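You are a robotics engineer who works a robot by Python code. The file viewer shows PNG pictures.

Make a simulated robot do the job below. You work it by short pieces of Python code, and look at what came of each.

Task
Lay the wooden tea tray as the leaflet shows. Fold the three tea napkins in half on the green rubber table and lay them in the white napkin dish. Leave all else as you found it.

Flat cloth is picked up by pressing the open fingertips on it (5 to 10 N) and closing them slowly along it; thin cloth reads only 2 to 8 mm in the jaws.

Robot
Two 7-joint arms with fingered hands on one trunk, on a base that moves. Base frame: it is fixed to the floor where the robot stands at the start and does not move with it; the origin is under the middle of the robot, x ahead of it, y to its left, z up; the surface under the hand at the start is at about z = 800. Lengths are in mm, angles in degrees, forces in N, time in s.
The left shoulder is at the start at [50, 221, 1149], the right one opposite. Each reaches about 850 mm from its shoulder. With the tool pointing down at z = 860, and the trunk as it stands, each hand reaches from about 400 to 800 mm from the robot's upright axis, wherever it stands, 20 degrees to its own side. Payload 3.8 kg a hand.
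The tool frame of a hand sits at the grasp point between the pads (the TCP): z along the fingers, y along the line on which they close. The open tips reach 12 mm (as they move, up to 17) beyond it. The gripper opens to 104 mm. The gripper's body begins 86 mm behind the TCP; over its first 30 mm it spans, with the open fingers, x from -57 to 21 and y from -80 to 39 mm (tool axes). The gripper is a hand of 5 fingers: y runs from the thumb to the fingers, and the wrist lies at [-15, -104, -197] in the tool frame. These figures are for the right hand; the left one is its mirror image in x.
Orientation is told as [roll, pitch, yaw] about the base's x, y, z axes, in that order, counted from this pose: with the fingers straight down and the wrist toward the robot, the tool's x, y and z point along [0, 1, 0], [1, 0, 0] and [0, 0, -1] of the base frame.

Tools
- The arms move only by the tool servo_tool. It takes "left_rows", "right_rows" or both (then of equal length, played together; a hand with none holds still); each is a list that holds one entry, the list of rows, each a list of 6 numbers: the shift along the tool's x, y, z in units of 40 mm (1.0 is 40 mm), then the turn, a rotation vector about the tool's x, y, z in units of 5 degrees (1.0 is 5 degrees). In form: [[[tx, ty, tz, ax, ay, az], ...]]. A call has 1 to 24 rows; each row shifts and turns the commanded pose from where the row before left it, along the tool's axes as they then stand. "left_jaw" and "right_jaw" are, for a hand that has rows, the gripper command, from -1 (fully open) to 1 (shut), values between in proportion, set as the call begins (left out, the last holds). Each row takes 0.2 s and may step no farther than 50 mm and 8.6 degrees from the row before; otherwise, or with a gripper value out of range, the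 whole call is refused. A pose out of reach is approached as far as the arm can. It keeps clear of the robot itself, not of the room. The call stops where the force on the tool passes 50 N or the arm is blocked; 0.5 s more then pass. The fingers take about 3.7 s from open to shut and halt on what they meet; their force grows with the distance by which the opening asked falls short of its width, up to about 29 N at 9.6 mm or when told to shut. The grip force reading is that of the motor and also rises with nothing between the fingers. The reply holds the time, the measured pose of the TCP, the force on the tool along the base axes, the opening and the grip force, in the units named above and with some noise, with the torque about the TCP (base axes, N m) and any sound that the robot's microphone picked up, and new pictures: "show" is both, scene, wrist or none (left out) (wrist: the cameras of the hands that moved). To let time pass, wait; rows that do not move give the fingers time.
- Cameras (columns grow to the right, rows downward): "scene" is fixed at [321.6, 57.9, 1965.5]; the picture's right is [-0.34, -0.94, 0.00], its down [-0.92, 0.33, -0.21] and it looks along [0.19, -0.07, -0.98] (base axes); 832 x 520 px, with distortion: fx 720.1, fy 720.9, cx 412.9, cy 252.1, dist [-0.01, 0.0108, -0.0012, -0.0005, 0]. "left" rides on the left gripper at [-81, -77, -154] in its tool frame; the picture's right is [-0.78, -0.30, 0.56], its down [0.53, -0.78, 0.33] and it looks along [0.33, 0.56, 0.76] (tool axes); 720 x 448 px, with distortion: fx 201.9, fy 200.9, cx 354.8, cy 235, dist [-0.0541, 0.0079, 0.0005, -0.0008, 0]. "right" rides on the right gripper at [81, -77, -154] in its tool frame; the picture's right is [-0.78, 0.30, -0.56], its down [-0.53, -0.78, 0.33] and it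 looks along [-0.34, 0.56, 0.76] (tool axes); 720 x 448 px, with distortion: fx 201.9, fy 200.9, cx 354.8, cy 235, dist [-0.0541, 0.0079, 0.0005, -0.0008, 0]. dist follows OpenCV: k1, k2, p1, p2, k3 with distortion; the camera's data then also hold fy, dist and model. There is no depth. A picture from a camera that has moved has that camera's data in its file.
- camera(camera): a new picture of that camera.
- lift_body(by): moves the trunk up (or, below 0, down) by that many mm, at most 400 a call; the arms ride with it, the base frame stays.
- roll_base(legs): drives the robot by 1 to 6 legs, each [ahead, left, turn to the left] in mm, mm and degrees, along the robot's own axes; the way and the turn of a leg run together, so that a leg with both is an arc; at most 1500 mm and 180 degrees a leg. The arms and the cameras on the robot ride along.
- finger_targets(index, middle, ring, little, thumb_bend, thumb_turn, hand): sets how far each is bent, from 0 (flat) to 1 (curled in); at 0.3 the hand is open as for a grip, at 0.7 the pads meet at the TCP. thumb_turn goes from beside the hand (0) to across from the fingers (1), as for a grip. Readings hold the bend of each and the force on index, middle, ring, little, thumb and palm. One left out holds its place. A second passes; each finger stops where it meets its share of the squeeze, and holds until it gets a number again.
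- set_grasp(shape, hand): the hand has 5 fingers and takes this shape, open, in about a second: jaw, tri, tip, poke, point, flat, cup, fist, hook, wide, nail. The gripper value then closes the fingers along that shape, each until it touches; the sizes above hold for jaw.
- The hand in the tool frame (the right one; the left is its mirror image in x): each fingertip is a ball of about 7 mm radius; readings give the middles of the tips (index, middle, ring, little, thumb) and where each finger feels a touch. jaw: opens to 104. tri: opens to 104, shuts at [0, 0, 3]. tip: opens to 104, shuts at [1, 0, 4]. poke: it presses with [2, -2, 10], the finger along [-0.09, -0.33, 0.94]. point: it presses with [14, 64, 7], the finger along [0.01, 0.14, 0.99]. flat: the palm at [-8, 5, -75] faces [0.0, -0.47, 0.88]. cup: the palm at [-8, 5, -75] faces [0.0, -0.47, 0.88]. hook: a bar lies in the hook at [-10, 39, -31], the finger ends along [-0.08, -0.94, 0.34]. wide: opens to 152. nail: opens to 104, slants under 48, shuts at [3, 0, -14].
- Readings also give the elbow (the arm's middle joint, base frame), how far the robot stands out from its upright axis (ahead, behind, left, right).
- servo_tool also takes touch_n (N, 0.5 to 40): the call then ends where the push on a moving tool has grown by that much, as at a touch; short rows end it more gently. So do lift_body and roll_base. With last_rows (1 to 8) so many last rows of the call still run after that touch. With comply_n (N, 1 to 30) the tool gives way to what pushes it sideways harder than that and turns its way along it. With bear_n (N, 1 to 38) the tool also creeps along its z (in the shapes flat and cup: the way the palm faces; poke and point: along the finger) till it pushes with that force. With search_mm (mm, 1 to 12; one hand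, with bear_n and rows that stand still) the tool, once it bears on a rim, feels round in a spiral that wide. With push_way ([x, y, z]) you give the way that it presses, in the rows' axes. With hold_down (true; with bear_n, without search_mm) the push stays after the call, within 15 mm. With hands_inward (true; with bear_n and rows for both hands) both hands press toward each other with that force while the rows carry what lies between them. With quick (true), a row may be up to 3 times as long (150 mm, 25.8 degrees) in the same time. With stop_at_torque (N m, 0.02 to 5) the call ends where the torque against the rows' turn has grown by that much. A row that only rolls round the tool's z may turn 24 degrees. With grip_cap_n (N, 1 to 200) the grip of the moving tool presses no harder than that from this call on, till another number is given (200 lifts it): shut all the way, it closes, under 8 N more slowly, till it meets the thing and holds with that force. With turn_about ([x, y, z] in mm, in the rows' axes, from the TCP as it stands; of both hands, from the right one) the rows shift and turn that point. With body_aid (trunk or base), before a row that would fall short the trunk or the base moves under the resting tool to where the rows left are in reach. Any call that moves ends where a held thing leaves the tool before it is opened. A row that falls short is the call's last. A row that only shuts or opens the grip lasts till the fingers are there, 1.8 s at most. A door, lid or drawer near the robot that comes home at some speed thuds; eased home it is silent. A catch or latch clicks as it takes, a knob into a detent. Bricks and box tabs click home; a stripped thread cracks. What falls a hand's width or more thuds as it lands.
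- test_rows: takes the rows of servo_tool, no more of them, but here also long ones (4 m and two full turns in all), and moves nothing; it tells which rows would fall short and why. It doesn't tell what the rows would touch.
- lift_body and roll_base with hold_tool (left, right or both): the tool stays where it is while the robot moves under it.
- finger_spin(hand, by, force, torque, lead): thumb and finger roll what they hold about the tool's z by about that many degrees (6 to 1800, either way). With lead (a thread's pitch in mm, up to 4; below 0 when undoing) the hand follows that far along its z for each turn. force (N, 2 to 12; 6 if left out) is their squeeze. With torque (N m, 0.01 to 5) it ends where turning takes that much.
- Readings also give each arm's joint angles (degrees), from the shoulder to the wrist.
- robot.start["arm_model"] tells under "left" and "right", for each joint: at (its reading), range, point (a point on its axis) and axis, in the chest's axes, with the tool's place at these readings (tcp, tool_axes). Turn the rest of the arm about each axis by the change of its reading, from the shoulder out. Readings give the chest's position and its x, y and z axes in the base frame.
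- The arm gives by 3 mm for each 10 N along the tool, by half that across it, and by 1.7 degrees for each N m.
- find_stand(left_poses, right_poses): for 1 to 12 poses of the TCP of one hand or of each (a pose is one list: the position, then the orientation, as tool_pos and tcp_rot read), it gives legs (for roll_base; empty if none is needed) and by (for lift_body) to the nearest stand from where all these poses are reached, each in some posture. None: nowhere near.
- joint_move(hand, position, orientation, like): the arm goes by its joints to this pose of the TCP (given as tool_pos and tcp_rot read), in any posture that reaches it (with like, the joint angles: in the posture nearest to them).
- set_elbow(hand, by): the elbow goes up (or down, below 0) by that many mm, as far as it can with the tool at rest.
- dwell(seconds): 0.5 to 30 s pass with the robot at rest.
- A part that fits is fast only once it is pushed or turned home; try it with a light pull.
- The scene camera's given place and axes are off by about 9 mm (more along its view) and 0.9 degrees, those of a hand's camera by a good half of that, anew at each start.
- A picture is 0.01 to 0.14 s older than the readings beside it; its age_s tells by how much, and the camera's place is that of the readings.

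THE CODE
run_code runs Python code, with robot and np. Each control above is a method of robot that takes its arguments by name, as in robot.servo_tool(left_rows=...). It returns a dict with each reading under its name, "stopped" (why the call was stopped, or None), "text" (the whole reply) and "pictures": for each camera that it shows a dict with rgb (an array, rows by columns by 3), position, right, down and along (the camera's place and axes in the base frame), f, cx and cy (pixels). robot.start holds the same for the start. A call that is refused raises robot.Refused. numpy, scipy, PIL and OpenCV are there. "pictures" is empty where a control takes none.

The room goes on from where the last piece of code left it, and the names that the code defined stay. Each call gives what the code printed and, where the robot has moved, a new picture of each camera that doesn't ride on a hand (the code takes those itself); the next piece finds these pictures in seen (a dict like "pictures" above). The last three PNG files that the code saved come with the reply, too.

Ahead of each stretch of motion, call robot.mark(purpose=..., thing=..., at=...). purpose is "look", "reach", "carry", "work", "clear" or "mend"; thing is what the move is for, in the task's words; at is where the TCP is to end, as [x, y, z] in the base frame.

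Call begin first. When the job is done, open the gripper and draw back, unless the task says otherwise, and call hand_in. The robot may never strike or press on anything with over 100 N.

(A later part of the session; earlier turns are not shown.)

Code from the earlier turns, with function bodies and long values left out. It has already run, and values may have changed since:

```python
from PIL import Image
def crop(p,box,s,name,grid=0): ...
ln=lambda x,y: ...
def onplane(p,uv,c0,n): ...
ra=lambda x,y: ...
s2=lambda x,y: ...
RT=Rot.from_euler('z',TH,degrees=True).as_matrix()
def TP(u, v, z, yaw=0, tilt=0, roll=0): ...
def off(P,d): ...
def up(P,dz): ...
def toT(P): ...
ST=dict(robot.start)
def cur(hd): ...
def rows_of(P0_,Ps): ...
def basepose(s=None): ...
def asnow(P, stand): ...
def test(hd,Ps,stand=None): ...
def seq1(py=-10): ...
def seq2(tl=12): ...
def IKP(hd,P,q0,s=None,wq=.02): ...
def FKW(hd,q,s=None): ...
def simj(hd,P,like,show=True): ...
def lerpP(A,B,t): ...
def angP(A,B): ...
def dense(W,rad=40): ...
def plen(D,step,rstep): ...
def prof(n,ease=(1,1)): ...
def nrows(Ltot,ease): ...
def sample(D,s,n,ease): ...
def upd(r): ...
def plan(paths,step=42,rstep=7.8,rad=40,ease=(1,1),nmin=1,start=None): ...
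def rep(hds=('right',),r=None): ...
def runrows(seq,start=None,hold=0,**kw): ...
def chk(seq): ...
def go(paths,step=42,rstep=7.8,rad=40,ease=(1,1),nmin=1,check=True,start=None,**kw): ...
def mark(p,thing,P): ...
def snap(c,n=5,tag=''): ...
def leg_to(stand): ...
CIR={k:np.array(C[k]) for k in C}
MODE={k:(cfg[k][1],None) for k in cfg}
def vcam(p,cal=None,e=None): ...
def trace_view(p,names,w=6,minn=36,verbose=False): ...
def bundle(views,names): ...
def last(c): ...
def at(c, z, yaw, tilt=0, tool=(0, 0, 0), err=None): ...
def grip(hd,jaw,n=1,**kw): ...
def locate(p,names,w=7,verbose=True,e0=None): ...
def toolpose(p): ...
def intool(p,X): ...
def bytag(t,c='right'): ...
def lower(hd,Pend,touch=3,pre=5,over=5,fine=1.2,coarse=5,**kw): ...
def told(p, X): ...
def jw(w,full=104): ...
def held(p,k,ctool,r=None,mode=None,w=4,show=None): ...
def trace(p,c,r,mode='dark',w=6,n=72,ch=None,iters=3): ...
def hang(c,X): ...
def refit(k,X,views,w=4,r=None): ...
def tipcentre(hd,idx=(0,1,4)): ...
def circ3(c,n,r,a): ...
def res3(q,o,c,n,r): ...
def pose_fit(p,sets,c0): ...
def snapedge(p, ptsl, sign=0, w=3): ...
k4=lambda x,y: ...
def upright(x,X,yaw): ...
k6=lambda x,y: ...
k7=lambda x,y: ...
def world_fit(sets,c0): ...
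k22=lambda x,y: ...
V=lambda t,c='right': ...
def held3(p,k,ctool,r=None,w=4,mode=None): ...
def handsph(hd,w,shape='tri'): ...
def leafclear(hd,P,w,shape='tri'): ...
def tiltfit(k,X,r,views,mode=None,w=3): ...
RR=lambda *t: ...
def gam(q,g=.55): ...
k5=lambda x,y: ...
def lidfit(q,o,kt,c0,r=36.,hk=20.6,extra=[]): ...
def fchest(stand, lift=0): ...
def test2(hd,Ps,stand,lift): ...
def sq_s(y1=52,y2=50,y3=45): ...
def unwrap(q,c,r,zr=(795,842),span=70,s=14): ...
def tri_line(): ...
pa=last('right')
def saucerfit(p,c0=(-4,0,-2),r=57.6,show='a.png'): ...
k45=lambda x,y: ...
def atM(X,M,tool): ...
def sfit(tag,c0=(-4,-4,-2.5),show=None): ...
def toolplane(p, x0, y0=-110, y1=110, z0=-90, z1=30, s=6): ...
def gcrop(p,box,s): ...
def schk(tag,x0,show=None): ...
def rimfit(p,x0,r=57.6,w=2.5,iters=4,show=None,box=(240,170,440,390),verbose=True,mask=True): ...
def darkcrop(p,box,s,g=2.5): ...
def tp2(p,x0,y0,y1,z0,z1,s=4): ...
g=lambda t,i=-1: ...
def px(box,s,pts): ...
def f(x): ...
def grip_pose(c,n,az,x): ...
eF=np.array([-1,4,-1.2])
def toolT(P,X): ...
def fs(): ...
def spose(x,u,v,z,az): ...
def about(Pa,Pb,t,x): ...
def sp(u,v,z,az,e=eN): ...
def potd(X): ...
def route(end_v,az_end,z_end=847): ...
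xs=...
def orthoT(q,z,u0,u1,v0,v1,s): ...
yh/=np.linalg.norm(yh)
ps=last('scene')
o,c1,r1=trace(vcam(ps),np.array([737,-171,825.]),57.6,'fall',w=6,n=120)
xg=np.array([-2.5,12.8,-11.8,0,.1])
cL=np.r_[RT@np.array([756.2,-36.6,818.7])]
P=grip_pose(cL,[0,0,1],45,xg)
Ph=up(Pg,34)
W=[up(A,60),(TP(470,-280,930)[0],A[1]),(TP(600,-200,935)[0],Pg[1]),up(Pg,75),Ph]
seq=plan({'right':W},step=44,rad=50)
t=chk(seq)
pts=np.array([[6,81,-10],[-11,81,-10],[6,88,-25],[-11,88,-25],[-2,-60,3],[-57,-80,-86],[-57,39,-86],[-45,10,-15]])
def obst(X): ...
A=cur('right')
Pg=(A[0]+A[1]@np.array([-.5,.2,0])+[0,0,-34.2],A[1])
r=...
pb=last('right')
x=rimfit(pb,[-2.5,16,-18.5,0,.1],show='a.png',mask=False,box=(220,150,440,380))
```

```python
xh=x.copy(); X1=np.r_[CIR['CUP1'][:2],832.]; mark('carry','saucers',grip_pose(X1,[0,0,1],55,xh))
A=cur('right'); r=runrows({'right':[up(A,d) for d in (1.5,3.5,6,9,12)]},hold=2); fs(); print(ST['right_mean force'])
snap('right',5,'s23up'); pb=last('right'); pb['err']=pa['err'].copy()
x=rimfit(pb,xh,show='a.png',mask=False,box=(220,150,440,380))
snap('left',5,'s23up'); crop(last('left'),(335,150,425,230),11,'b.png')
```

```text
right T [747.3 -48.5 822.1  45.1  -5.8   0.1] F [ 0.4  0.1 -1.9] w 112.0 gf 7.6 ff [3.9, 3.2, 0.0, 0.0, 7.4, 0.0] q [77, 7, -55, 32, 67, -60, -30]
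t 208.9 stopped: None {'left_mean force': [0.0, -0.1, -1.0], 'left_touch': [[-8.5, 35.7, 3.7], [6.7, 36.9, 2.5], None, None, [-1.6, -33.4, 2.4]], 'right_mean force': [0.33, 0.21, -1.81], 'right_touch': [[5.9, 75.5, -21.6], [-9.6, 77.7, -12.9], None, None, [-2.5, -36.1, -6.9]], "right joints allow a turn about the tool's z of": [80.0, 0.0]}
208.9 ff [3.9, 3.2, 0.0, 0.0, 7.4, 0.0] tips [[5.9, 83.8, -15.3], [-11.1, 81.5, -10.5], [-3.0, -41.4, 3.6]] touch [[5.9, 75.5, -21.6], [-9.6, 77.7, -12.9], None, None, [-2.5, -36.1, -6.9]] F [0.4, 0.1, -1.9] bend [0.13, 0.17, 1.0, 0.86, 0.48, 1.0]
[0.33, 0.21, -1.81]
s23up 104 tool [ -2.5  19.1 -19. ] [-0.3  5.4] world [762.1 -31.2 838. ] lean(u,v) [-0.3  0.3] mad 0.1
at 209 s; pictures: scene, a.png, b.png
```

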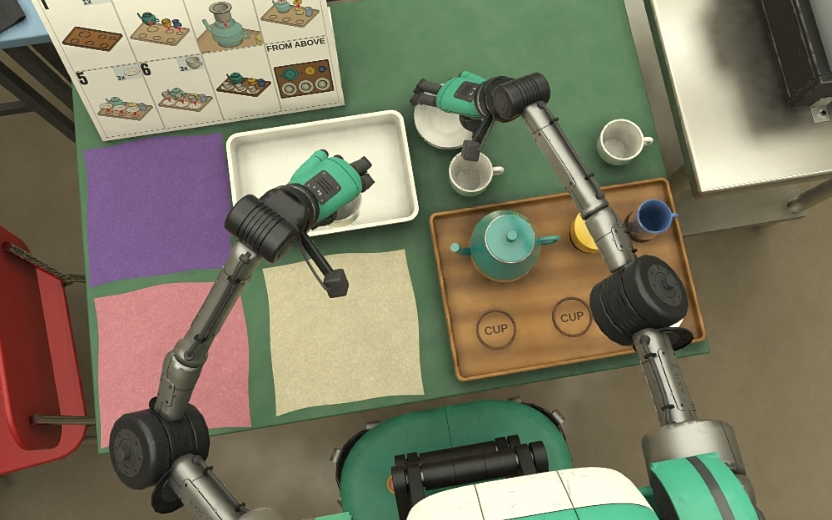

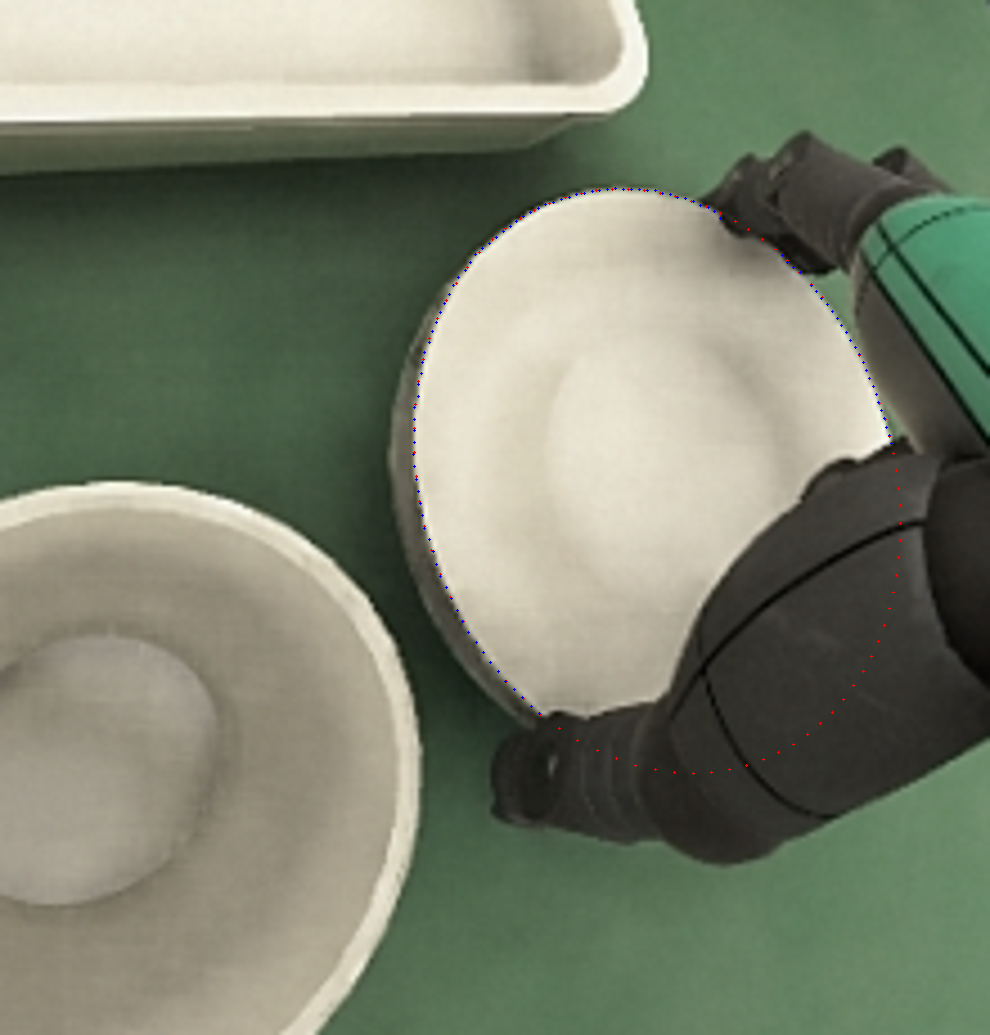

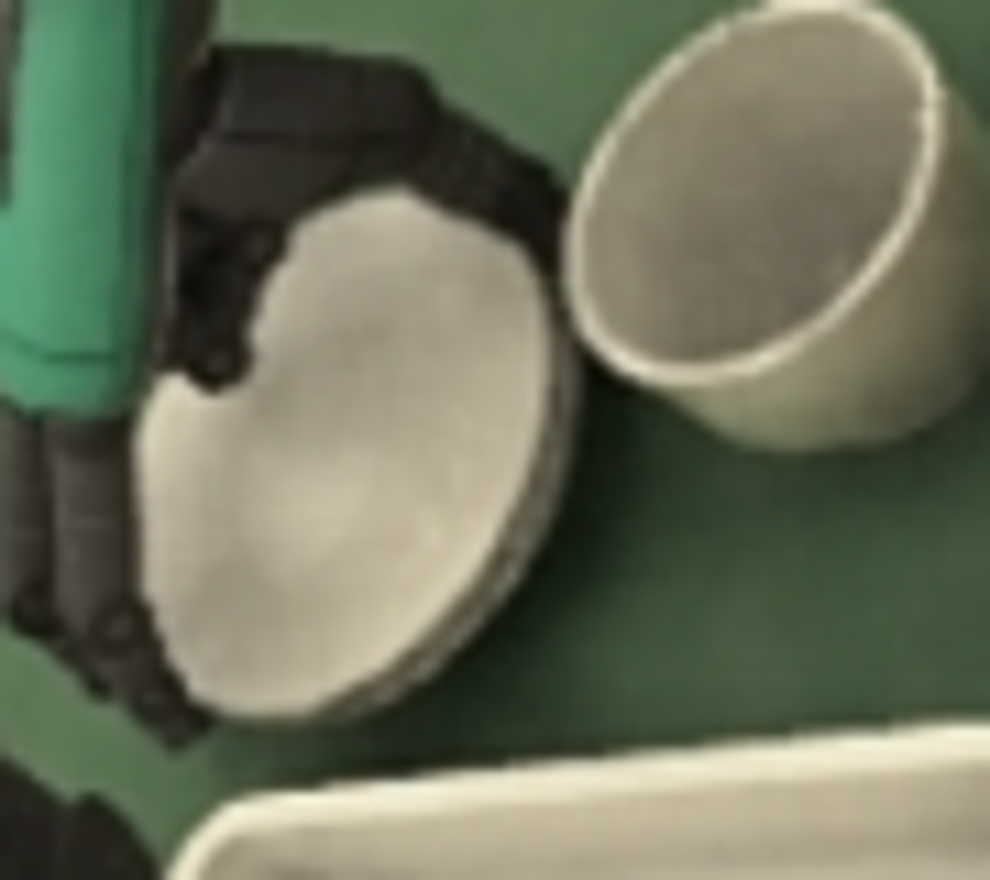

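```python
xh=np.array([-2.7,19.2,-19.3,0,.093])
W=[sp(762,-28,868,45,eF),sp(748,34,875,47,eF),sp(695,74,875,50,eF),sp(580,94,874,53,eF),sp(495,98,868,56),sp(418,45,863,58),sp(394,-49,858,58)]
seq=plan({'right':W},step=28,rad=35); t=chk(seq); print(len(seq['right']),t)
pts=np.array([[6,84,-15],[-11,82,-10],[6,90,-28],[-11,88,-25],[-3,-41,4],[-3,-50,-25],[0,-45,-60],[-57,-80,-86],[-57,39,-86],[-45,10,-15]])
print([round(min(obst(toolT(P,X)) for X in pts)) for P in seq['right']])
print([round(min(obst(X) for X in circ3(P[0]+P[1]@xh[:3]-[0,0,8],[0,0,1.],57.6,np.linspace(0,6.28,60))@RT)) for P in seq['right']])
print([np.round(toolT(P,[-11,82,-10])).tolist() for P in seq['right'][:6]])
if 'short' not in t:
    r=runrows(seq); fs()
    snap('right',5,'s23hov'); pb=last('right'); locate(pb,['CUP2'],e0=[-2,1.5,-.7,0,0,0])
    xs=rimfit(pb,xh,show='a.png',mask=False,box=(220,150,440,380))
    Image.fromarray(pb['rgb']).resize((1440,896),Image.BICUBIC).save('b.png')
    snap('scene',5,'s23hov'); snap('left',4,'s23hov')
```

```text
21 every row is in reach
[34, 32, 24, 22, 24, 29, 40, 54, 54, 34, 26, 36, 51, 51, 50, 54, 52, 41, 35, 36, 38]
[18, 17, 22, 27, 30, 31, 33, 36, 44, 51, 41, 37, 38, 39, 40, 45, 38, 27, 18, 15, 15]
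[[813.0, 3.0, 834.0], [812.0, 12.0, 850.0], [805.0, 39.0, 858.0], [793.0, 66.0, 860.0], [774.0, 88.0, 861.0], [749.0, 104.0, 861.0]]
right T [383.  -65.9 839.9  57.8  -5.2   0. ] F [ 0.4  0.3 -1.9] w 112.0 gf 6.8 ff [4.1, 3.1, 0.1, 0.0, 7.3, 0.1] q [49, 65, -63, 140, 56, -61, 13]
t 213.8 stopped: None {'left_touch': [[-7.8, 35.3, 4.1], [7.2, 37.1, 3.2], None, None, [-1.1, -32.1, 2.6]], 'right_touch': [[6.2, 75.5, -22.1], [-9.0, 77.1, -13.2], None, None, [-2.1, -35.7, -7.1]], "right joints allow a turn about the tool's z of": [10.0, -210.0]}
213.8 ff [4.1, 3.1, 0.1, 0.0, 7.3, 0.1] tips [[5.9, 83.8, -15.3], [-11.1, 81.5, -10.5], [-3.0, -41.4, 3.6]] touch [[6.2, 75.5, -22.1], [-9.0, 77.1, -13.2], None, None, [-2.1, -35.7, -7.1]] F [0.4, 0.3, -1.9] bend [0.13, 0.17, 1.0, 0.86, 0.48, 1.0]
err [-3.03, 1.39, -1.32, 0.01, -0.0, -0.02] {'CUP2': (72, 0.22)}
s23hov 101 tool [ -2.3  19.  -19.2] [-0.3  5.4] world [392.7 -48.8 855.9] lean(u,v) [-0.4 -0. ] mad 0.11
at 214 s; pictures: scene, a.png, b.png
```

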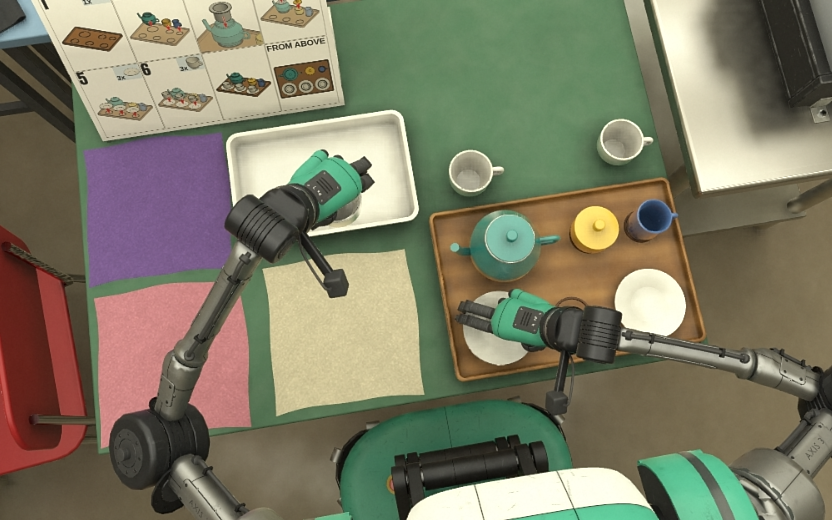

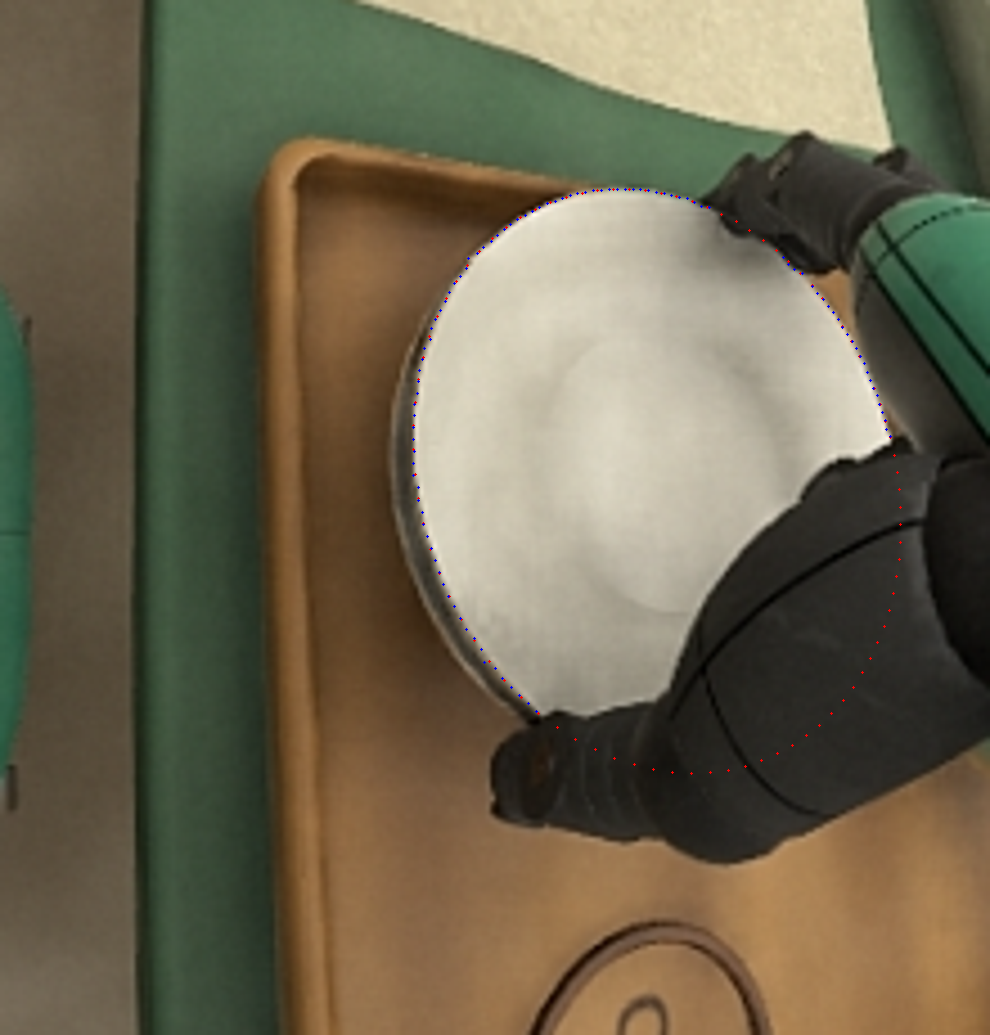

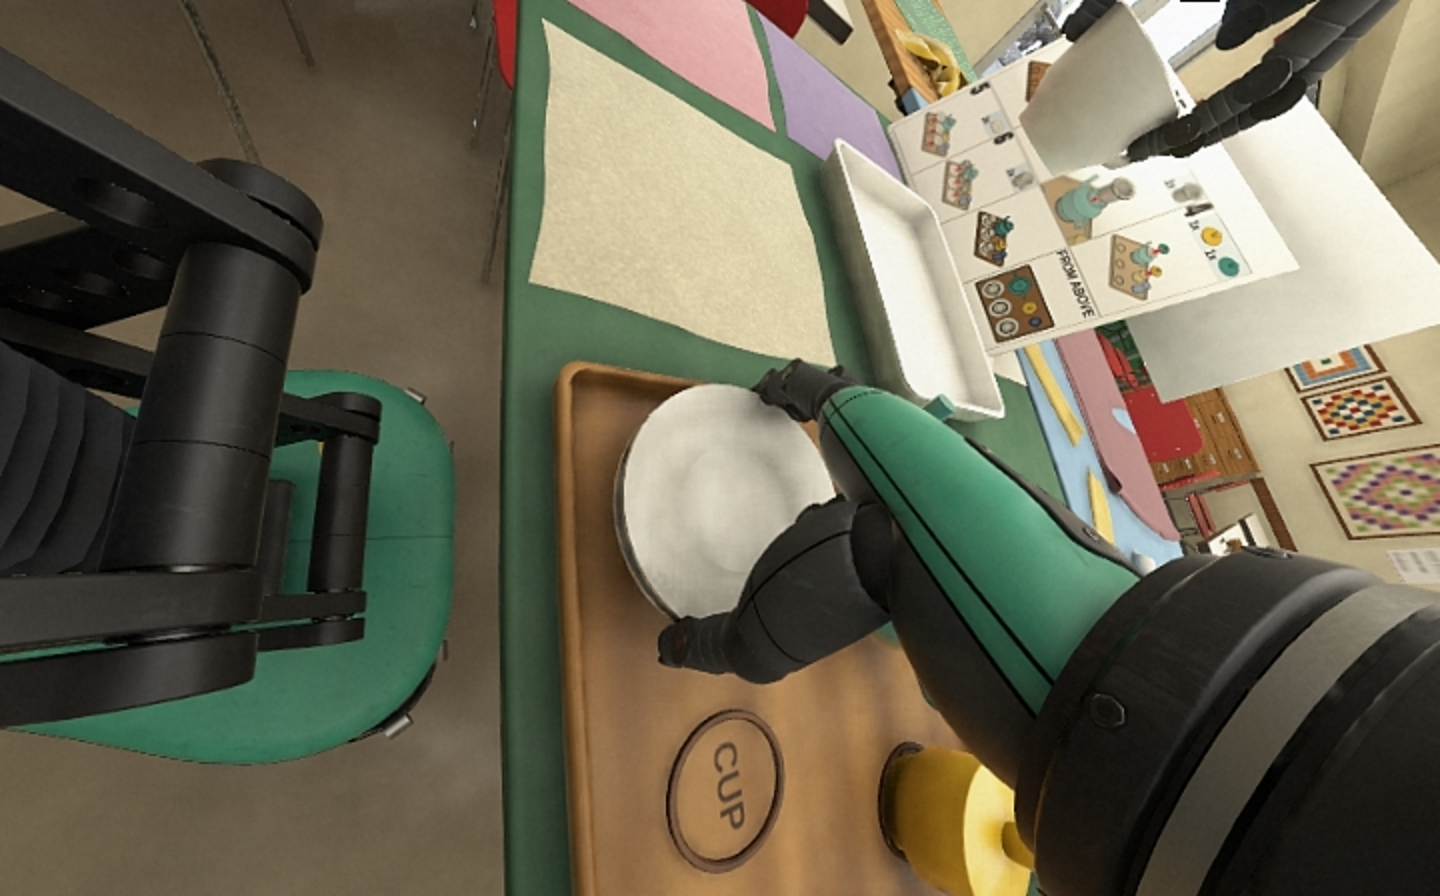

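```python
ps=last('scene'); cW=toolpose(pb)[0]+toolpose(pb)[1]@xs[:3]
o,c1,r1=trace(vcam(ps),cW+[0,0,1],57.6,'fall',w=4,n=120); print('scene',len(o),RT.T@c1,r1,'hand',RT.T@cW)
o,c3,r3=trace(vcam(ps),np.r_[CIR['CUP3'][:2],825.3],57.6,'fall',w=4,n=120); print('saucer3',len(o),RT.T@c3,r3)
CIR['sau3']=np.r_[c3[:2],825.3,57.6]; MODE['sau3']=('fall',None)
cM=(cW+np.r_[c1[:2],cW[2]])/2; A=cur('right'); e_=cM-(A[0]+A[1]@xs[:3])
P=grip_pose(np.r_[CIR['CUP1'][:2],832.]+RT@np.array([.5,.7,0]),[0,0,1],55,xs); Pend=(P[0]-e_,P[1]); print(toT(Pend),e_,test('right',[Pend]).split('\n')[0])
print([np.round(toolT(P,X),1).tolist() for X in ([6,84,-15],[-11,82,-10],[-3,-41,4])])
Image.fromarray(orthoT(vcam(pb),822,300,440,-60,50,6)).save('a.png')
```

```text
scene 84 [392.4 -48.3 856.9] 57.82360180430179 hand [392.7 -48.8 855.9]
saucer3 103 [ 393.7 -302.7  825.3] 57.88388262706653
[384.1 -64.7 816.   55.   -5.4   0.3] [-3.1  1.6 -1.3] every row is in reach
[[424.6, 9.4, 821.8], [437.1, -2.3, 816.9], [359.5, -99.1, 814.6]]
at 214 s; pictures: scene, a.png
```

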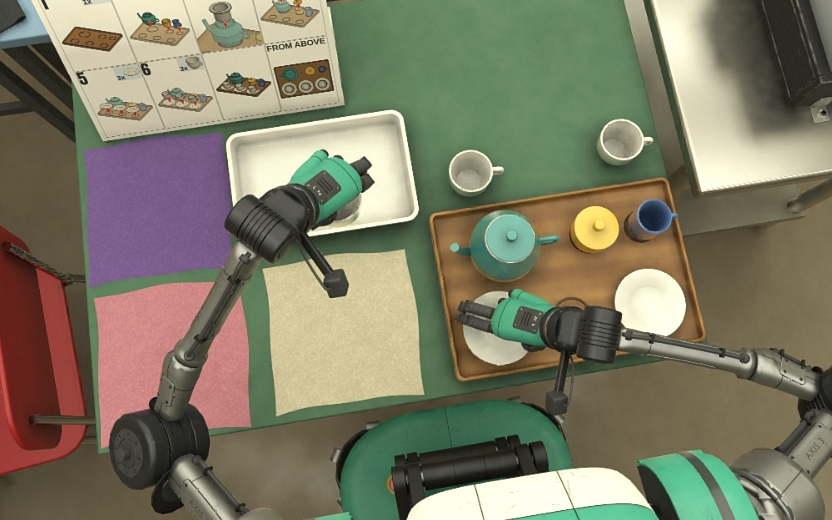

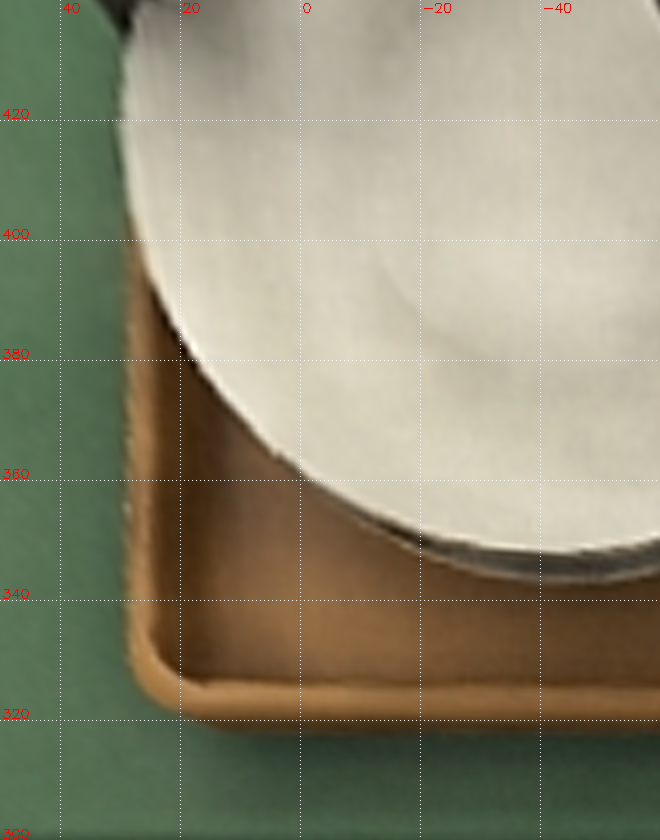

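```python
mark('carry','saucers',Pend)
r=lower('right',Pend,touch=2.8,pre=5,over=3); fs()
snap('right',5,'s23down'); pb=last('right'); locate(pb,['CUP2'],e0=[-3,1.4,-1.3,0,0,0])
x=rimfit(pb,xs,show='a.png',mask=False,box=(220,150,440,380))
snap('scene',5,'s23down'); ps=last('scene'); o,c1,r1=trace(vcam(ps),np.r_[CIR['CUP1'][:2],832],57.6,'fall',w=4,n=120); print(len(o),RT.T@c1,r1)
```

```text
right T [384.2 -64.4 814.6  55.3  -5.5   0.1] F [0.7 0.5 0. ] w 112.0 gf 7.1 ff [4.4, 3.2, 0.0, 0.1, 7.2, 0.0] q [47, 64, -67, 138, 51, -59, 16]
t 216.3 stopped: None {'left_touch': [[-8.5, 35.1, 4.5], [6.5, 37.6, 2.2], None, None, [-2.8, -33.6, 3.2]], 'right_touch': [[6.3, 76.1, -23.3], [-11.1, 77.6, -12.8], None, None, [-2.2, -35.8, -6.4]], "right joints allow a turn about the tool's z of": [70.0, -210.0]}
216.3 ff [4.4, 3.2, 0.0, 0.1, 7.2, 0.0] tips [[5.9, 83.8, -15.3], [-11.1, 81.5, -10.5], [-3.0, -41.4, 3.6]] touch [[6.3, 76.1, -23.3], [-11.1, 77.6, -12.8], None, None, [-2.2, -35.8, -6.4]] F [0.7, 0.5, 0.0] bend [0.13, 0.17, 1.0, 0.86, 0.48, 1.0]
err [-2.69, 0.99, -1.85, 0.03, 0.0, -0.02] {'CUP2': (55, 0.16)}
s23down 102 tool [ -2.9  19.2 -19.5] [0.1 5.4] world [395.7 -48.4 830.3] lean(u,v) [ 0.2 -0.1] mad 0.11
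86 [394.9 -47.7 832. ] 57.94958104126795
at 216 s; pictures: scene, a.png
```

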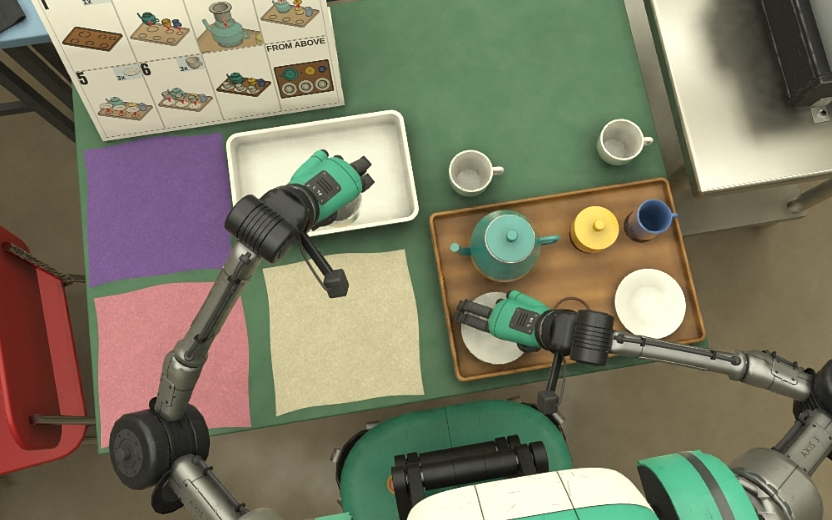

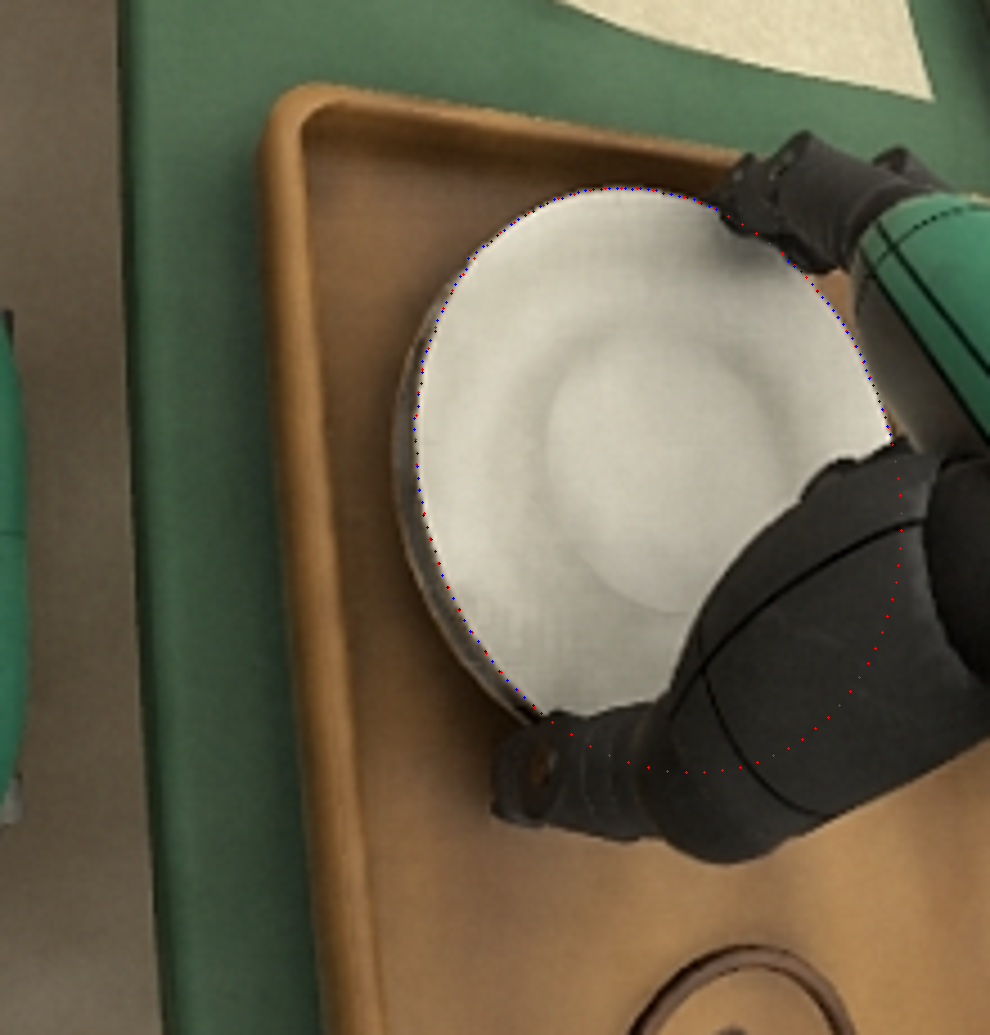

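```python
A=cur('right'); cTop=A[0]+A[1]@x[:3]; nTop=-A[1]@np.r_[x[3:5],1]      # told frame
xg=np.array([-3.,15.5,-9.1,.08,.12]); Pg=grip_pose(cTop,[0,0,1],55,xg); print(toT(Pg),test('right',[Pg]).split('\n')[0])
mark('reach','top saucer',Pg)
r=upd(robot.finger_targets(thumb_bend=0.33,hand='right')); fs()
if ST['right_finger forces'][4]>.3: r=upd(robot.dwell(seconds=.5)); fs()
yh=A[1][:,1].copy(); yh[2]=0; yh/=np.linalg.norm(yh)
sh=lambda P,d:(P[0]+yh*d,P[1])
r=runrows({'right':[sh(A,4.5),sh(lerpP(A,Pg,.5),3),sh(Pg,1.)]},grip_cap_n=5); fs()
snap('right',5,'s3at'); pb2=last('right'); pb2['err']=pb['err'].copy()
x2=rimfit(pb2,xg,show='a.png',mask=False,box=(220,150,440,380))
```

```text
[387.2 -61.1 824.7  55.   -6.8  -4.6] every row is in reach
217.4 ff [0.9, 0.8, 0.1, 0.0, 1.8, 0.0] tips [[5.5, 85.7, -15.5], [-11.1, 81.5, -10.5], [1.5, -45.6, 5.6]] touch [[6.8, 74.3, -23.6], [-9.9, 76.1, -13.8], None, None, [-0.2, -37.2, -8.3]] F [0.8, 0.3, 0.9] bend [0.12, 0.17, 1.0, 0.86, 0.33, 0.98]
217.9 ff [0.9, 0.7, 0.1, 0.0, 1.8, 0.1] tips [[5.5, 85.7, -15.5], [-11.1, 81.5, -10.5], [1.5, -45.6, 5.6]] touch [[5.9, 74.5, -23.2], [-10.1, 75.8, -12.4], None, None, [-0.2, -37.9, -8.0]] F [0.7, 0.3, 1.0] bend [0.12, 0.17, 1.0, 0.86, 0.33, 0.98]
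right T [387.7 -61.  821.3  54.9  -6.6  -3.6] F [ 0.3  0.1 -0.1] w 127.8 gf 0.0 ff [0.0, 0.0, 0.0, 0.0, 0.0, 0.0] q [49, 61, -67, 139, 47, -64, 18]
t 218.7 stopped: stopped in row 3 (right hand): the held thing left the tool; the commanded pose is now the measured one {'left_touch': [[-8.2, 35.5, 4.1], [7.2, 36.6, 3.3], None, None, [0.3, -32.3, 1.3]], "right joints allow a turn about the tool's z of": [70.0, -210.0], 'stopped in row 3 (right hand)': 'the held thing left the tool; the commanded pose is now the measured one'}
218.7 ff [0.0, 0.0, 0.0, 0.0, 0.0, 0.0] tips [[5.6, 83.5, -15.1], [-10.8, 82.4, -9.7], [-1.0, -56.3, 1.8]] touch [[5.9, 74.5, -23.2], [-10.1, 75.8, -12.4], None, None, [-0.2, -37.9, -8.0]] F [0.3, 0.1, -0.1] bend [0.13, 0.17, 1.0, 0.87, 0.33, 0.98]
s3at 116 tool [ -1.9  14.9 -11.5] [3.4 6.6] world [395.1 -47.9 829.3] lean(u,v) [-0.1  0.1] mad 0.1
at 219 s; pictures: scene, a.png
```

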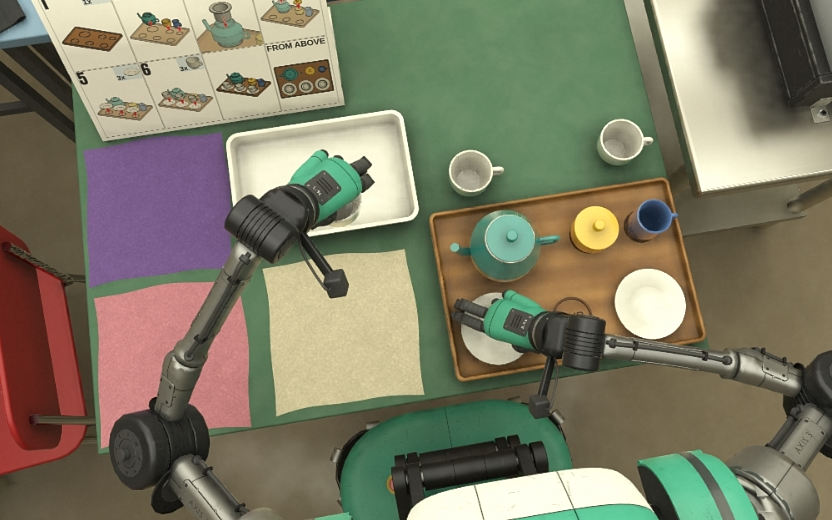

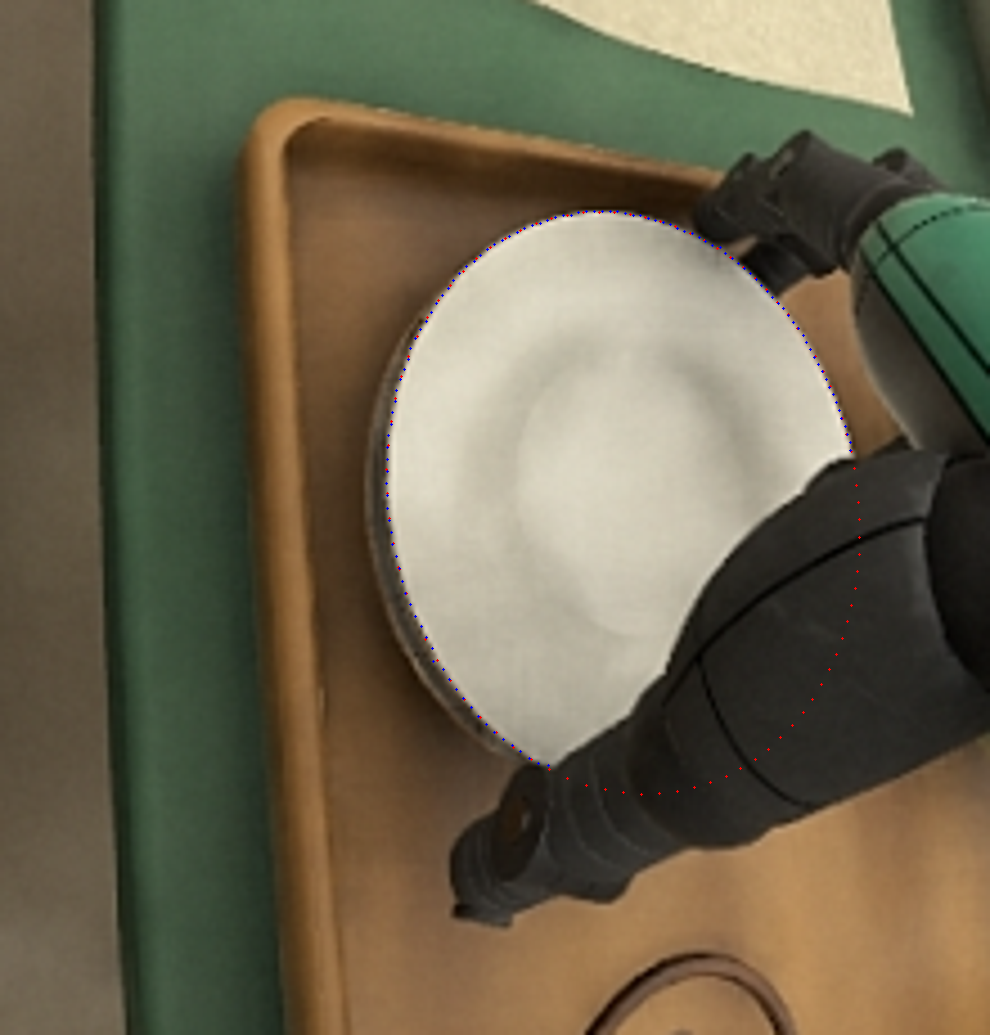

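```python
A=cur('right'); cTop=A[0]+A[1]@x2[:3]
xg=np.array([-3.,19.2,-9.4,.13,.126]); Pg=grip_pose(cTop,[0,0,1],55,xg); print(toT(Pg),test('right',[Pg]).split('\n')[0])
r=runrows({'right':[lerpP(A,Pg,.55),Pg]}); fs()
r=upd(robot.finger_targets(thumb_bend=0.55,thumb_turn=0.997,hand='right')); fs()
for i in range(3):
    if ST['right_finger forces'][4]>3.6: break
    r=upd(robot.dwell(seconds=.5)); fs()
snap('right',5,'s3held'); pb2=last('right'); pb2['err']=pb['err'].copy(); x3=rimfit(pb2,xg,show='a.png',mask=False,box=(220,150,440,380))
```

```text
[384.8 -64.  823.9  55.   -7.1  -7.4] every row is in reach
right T [384.8 -64.3 824.   55.   -7.1  -7.2] F [ 0.8  0.5 -0.1] w 125.7 gf 0.0 ff [0.0, 0.2, 0.0, 0.1, 0.1, 0.0] q [49, 61, -68, 141, 42, -67, 20]
t 219.6 stopped: None {'left_touch': [[-8.7, 34.5, 4.8], [6.6, 36.7, 2.5], None, None, [0.4, -32.1, 1.7]], "right joints allow a turn about the tool's z of": [20.0, -220.0]}
219.6 ff [0.0, 0.2, 0.0, 0.1, 0.1, 0.0] tips [[5.6, 83.5, -15.1], [-10.8, 82.4, -9.7], [0.8, -55.2, 3.1]] touch [[5.9, 74.5, -23.2], [-10.1, 75.8, -12.4], None, None, [-0.2, -37.9, -8.0]] F [0.8, 0.5, -0.1] bend [0.13, 0.17, 1.0, 0.87, 0.34, 0.97]
221.0 ff [0.5, 2.2, 0.0, 0.0, 3.5, 0.1] tips [[5.6, 83.5, -15.1], [-10.7, 83.9, -10.8], [-2.0, -40.6, 3.5]] touch [[6.8, 76.8, -16.3], [-9.5, 77.4, -11.2], None, None, [-1.3, -35.2, 0.7]] F [0.0, -0.1, -0.1] bend [0.12, 0.16, 1.0, 0.88, 0.45, 0.99]
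221.5 ff [0.8, 2.7, 0.0, 0.1, 4.8, 0.0] tips [[4.8, 84.9, -15.0], [-10.5, 85.0, -12.3], [-2.5, -40.0, 3.7]] touch [[6.1, 77.4, -15.5], [-10.1, 78.9, -11.2], None, None, [-2.1, -33.4, 1.9]] F [-0.3, -0.7, 0.1] bend [0.12, 0.15, 1.0, 0.88, 0.49, 0.99]
s3held 111 tool [ -1.4  21.4 -10.3] [7.2 6.8] world [394.8 -46.  829.8] lean(u,v) [0.3 0.4] mad 0.1
at 222 s; pictures: scene, a.png
```

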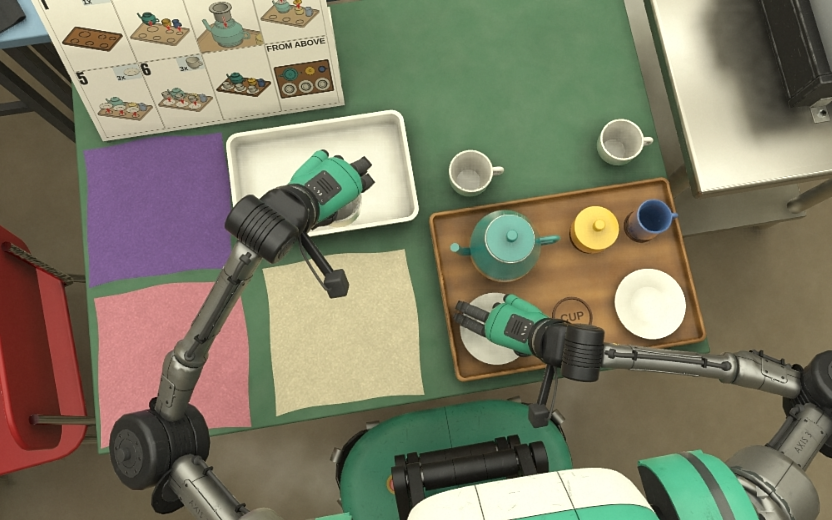

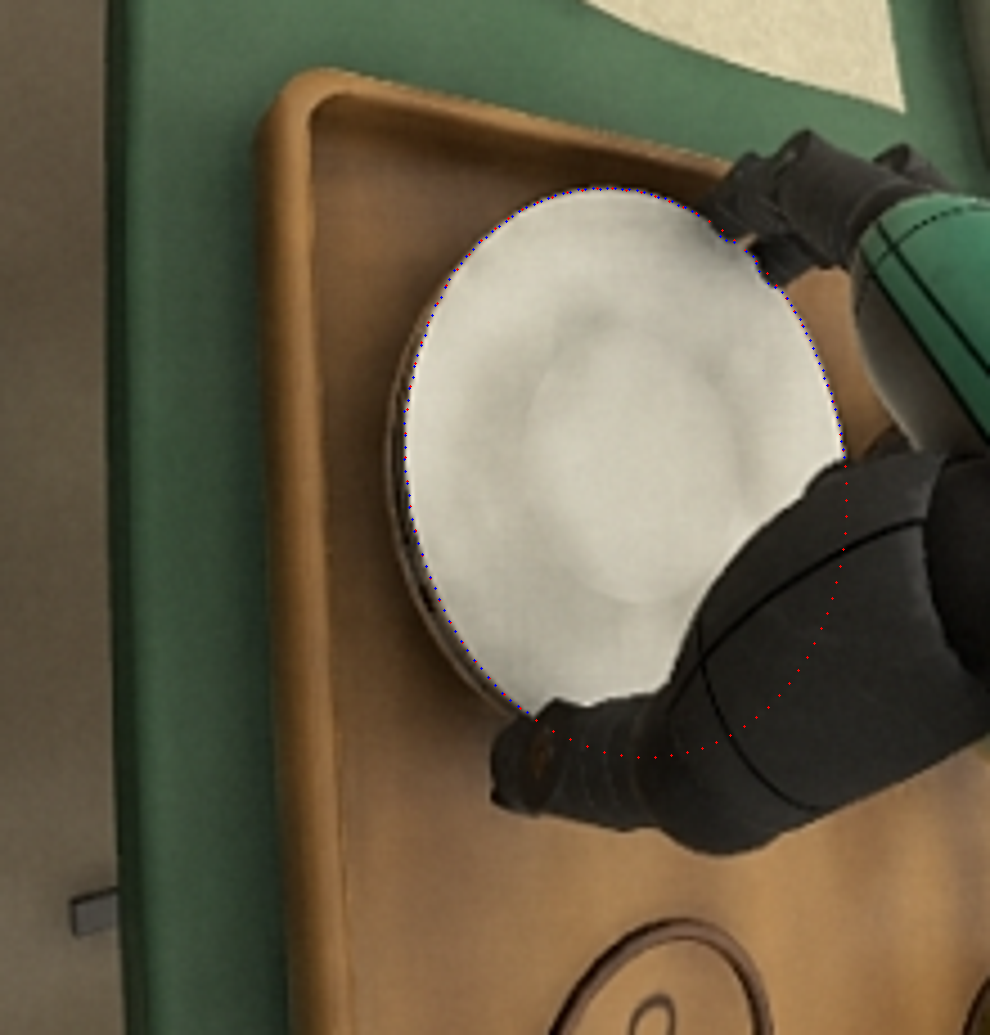

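```python
X2=np.r_[CIR['CUP2'][:2],825.3]; mark('carry','top saucer',grip_pose(X2,[0,0,1],62,x3))
A=cur('right'); r=runrows({'right':[up(A,d) for d in (1,2.5,4.5,7,10)]},hold=2); fs(); print(ST['right_mean force'])
snap('right',5,'s3up'); pb2=last('right'); pb2['err']=pb['err'].copy(); x4=rimfit(pb2,x3,show='a.png',mask=False,box=(220,150,440,380))
for az in (55,60,65,70):
    P=grip_pose(X2,[0,0,1],az,x4); P=(P[0]-e_,P[1]); print(az,toT(P),test('right',[up(cur('right'),8),up(P,24),P]).split('\n')[0][:150])
```

```text
right T [384.2 -63.9 833.8  55.   -7.2  -7.2] F [ 0.6  0.4 -0.9] w 110.6 gf 4.1 ff [1.1, 2.9, 0.1, 0.0, 4.1, 0.0] q [50, 61, -67, 142, 44, -68, 20]
t 223.1 stopped: None {'left_mean force': [0.25, -0.04, -0.92], 'left_touch': [[-7.8, 35.2, 4.4], [6.9, 37.6, 3.5], None, None, [-1.2, -31.5, 2.5]], 'right_mean force': [0.36, 0.23, -0.97], 'right_touch': [[5.8, 79.1, -16.1], [-10.1, 80.1, -12.5], None, None, [-0.7, -33.0, -0.3]], "right joints allow a turn about the tool's z of": [10.0, -220.0]}
223.1 ff [1.1, 2.9, 0.1, 0.0, 4.1, 0.0] tips [[4.8, 84.9, -15.0], [-11.5, 84.6, -11.8], [-1.4, -39.8, 4.0]] touch [[5.8, 79.1, -16.1], [-10.1, 80.1, -12.5], None, None, [-0.7, -33.0, -0.3]] F [0.6, 0.4, -0.9] bend [0.12, 0.15, 1.0, 0.88, 0.51, 0.99]
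[0.36, 0.23, -0.97]
s3up 111 tool [ -1.2  21.9 -10.5] [6.1 6.9] world [394.5 -44.5 839.7] lean(u,v) [-0.7  0.9] mad 0.1
55 [ 384.  -196.   818.7   55.    -6.8   -6.1] every row is in reach
60 [ 385.7 -197.1  818.7   60.    -6.8   -6.1] every row is in reach
65 [ 387.5 -198.   818.7   65.    -6.8   -6.1] every row is in reach
70 [ 389.4 -198.8  818.7   70.    -6.8   -6.1] every row is in reach
at 223 s; pictures: scene, a.png
```

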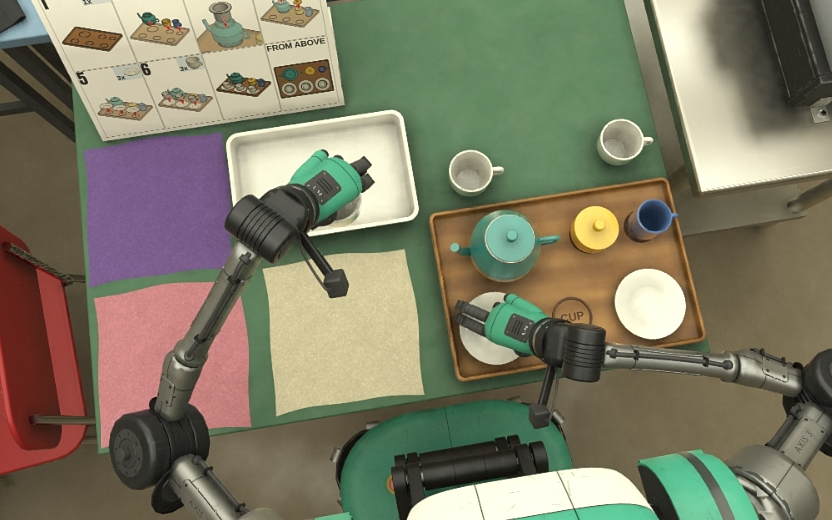

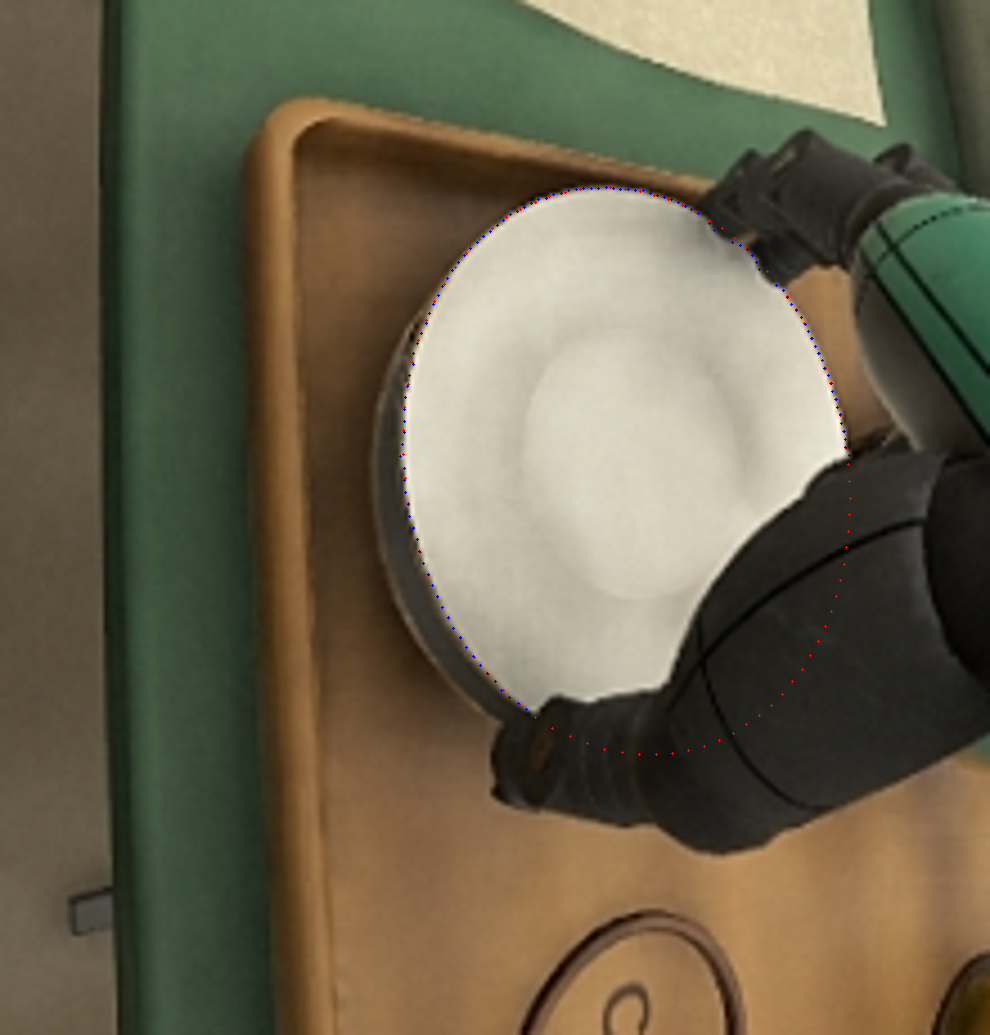

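```python
xh=x4.copy(); A=cur('right')
P=grip_pose(X2,[0,0,1],55,xh); Pc=(P[0]-e_,P[1]); cA=RT.T@(A[0]+A[1]@xh[:3]+e_); print(cA)
W=[up(A,9),sp(392,-110,852,58,e_),sp(393,-172,851,55,e_),up(Pc,14)]
seq=plan({'right':W},step=20,rad=10); t=chk(seq); print(len(seq['right']),t); print([np.round(toolT(P,xh[:3])+RT.T@e_).tolist() for P in seq['right']])
if 'short' not in t:
    r=runrows(seq); fs()
    snap('right',5,'s3hov'); pb=last('right'); snap('scene',5,'s3hov'); ps=last('scene')
    o,c1,r1=trace(vcam(ps),np.r_[CIR['CUP1'][:2],825.3],57.6,'fall',w=4,n=120); print('saucer1',len(o),RT.T@c1,r1)
    CIR['sau1']=np.r_[c1[:2],825.3,57.6]; MODE['sau1']=('fall',None)
    locate(pb,['sau1','sau3'],e0=[-2.8,1.2,-1,0,0,0])
    xs=rimfit(pb,xh,show='a.png',mask=False,box=(220,150,440,380))
    cW=toolpose(pb)[0]+toolpose(pb)[1]@xs[:3]; o,c1,r1=trace(vcam(ps),cW,57.6,'fall',w=4,n=120); print('scene',len(o),RT.T@c1,r1)
    Image.fromarray(pb['rgb']).resize((1440,896),Image.BICUBIC).save('b.png')
```

```text
[394.  -43.9 840.3]
10 every row is in reach
[[394.0, -44.0, 846.0], [394.0, -56.0, 850.0], [393.0, -74.0, 850.0], [393.0, -92.0, 851.0], [392.0, -109.0, 852.0], [392.0, -127.0, 852.0], [393.0, -146.0, 851.0], [393.0, -164.0, 851.0], [393.0, -174.0, 845.0], [394.0, -176.0, 839.0]]
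right T [ 384.8 -196.8  832.9   54.9   -6.8   -6.4] F [ 0.4  0.4 -0.9] w 110.5 gf 4.9 ff [1.1, 3.0, 0.0, 0.2, 4.1, 0.0] q [46, 93, -63, 141, 66, -42, -3]
t 225.7 stopped: None {'left_touch': [[-8.0, 35.1, 3.4], [6.9, 36.8, 3.5], None, None, [-0.8, -31.8, 2.9]], 'right_touch': [[6.0, 78.3, -15.9], [-10.3, 80.1, -12.2], None, None, [-0.7, -33.2, -0.6]], "right joints allow a turn about the tool's z of": [0.0, -200.0]}
225.7 ff [1.1, 3.0, 0.0, 0.2, 4.1, 0.0] tips [[4.8, 84.9, -15.0], [-11.5, 84.6, -11.8], [-1.4, -39.8, 4.0]] touch [[6.0, 78.3, -15.9], [-10.3, 80.1, -12.2], None, None, [-0.7, -33.2, -0.6]] F [0.4, 0.4, -0.9] bend [0.12, 0.15, 1.0, 0.88, 0.51, 0.99]
saucer1 120 [395.8 -46.9 825.3] 57.77248016249037
err [-2.48, 1.38, 0.33, 0.35, 0.02, 0.01] {'sau1': (72, 0.11), 'sau3': (43, 0.2)}
s3hov 109 tool [ -1.3  22.1 -10.5] [5.9 7. ] world [ 395.5 -177.   841.2] lean(u,v) [-0.4 -0.2] mad 0.1
scene 89 [ 395.8 -176.7  841.2] 57.75725301372936
at 226 s; pictures: scene, a.png, b.png
```

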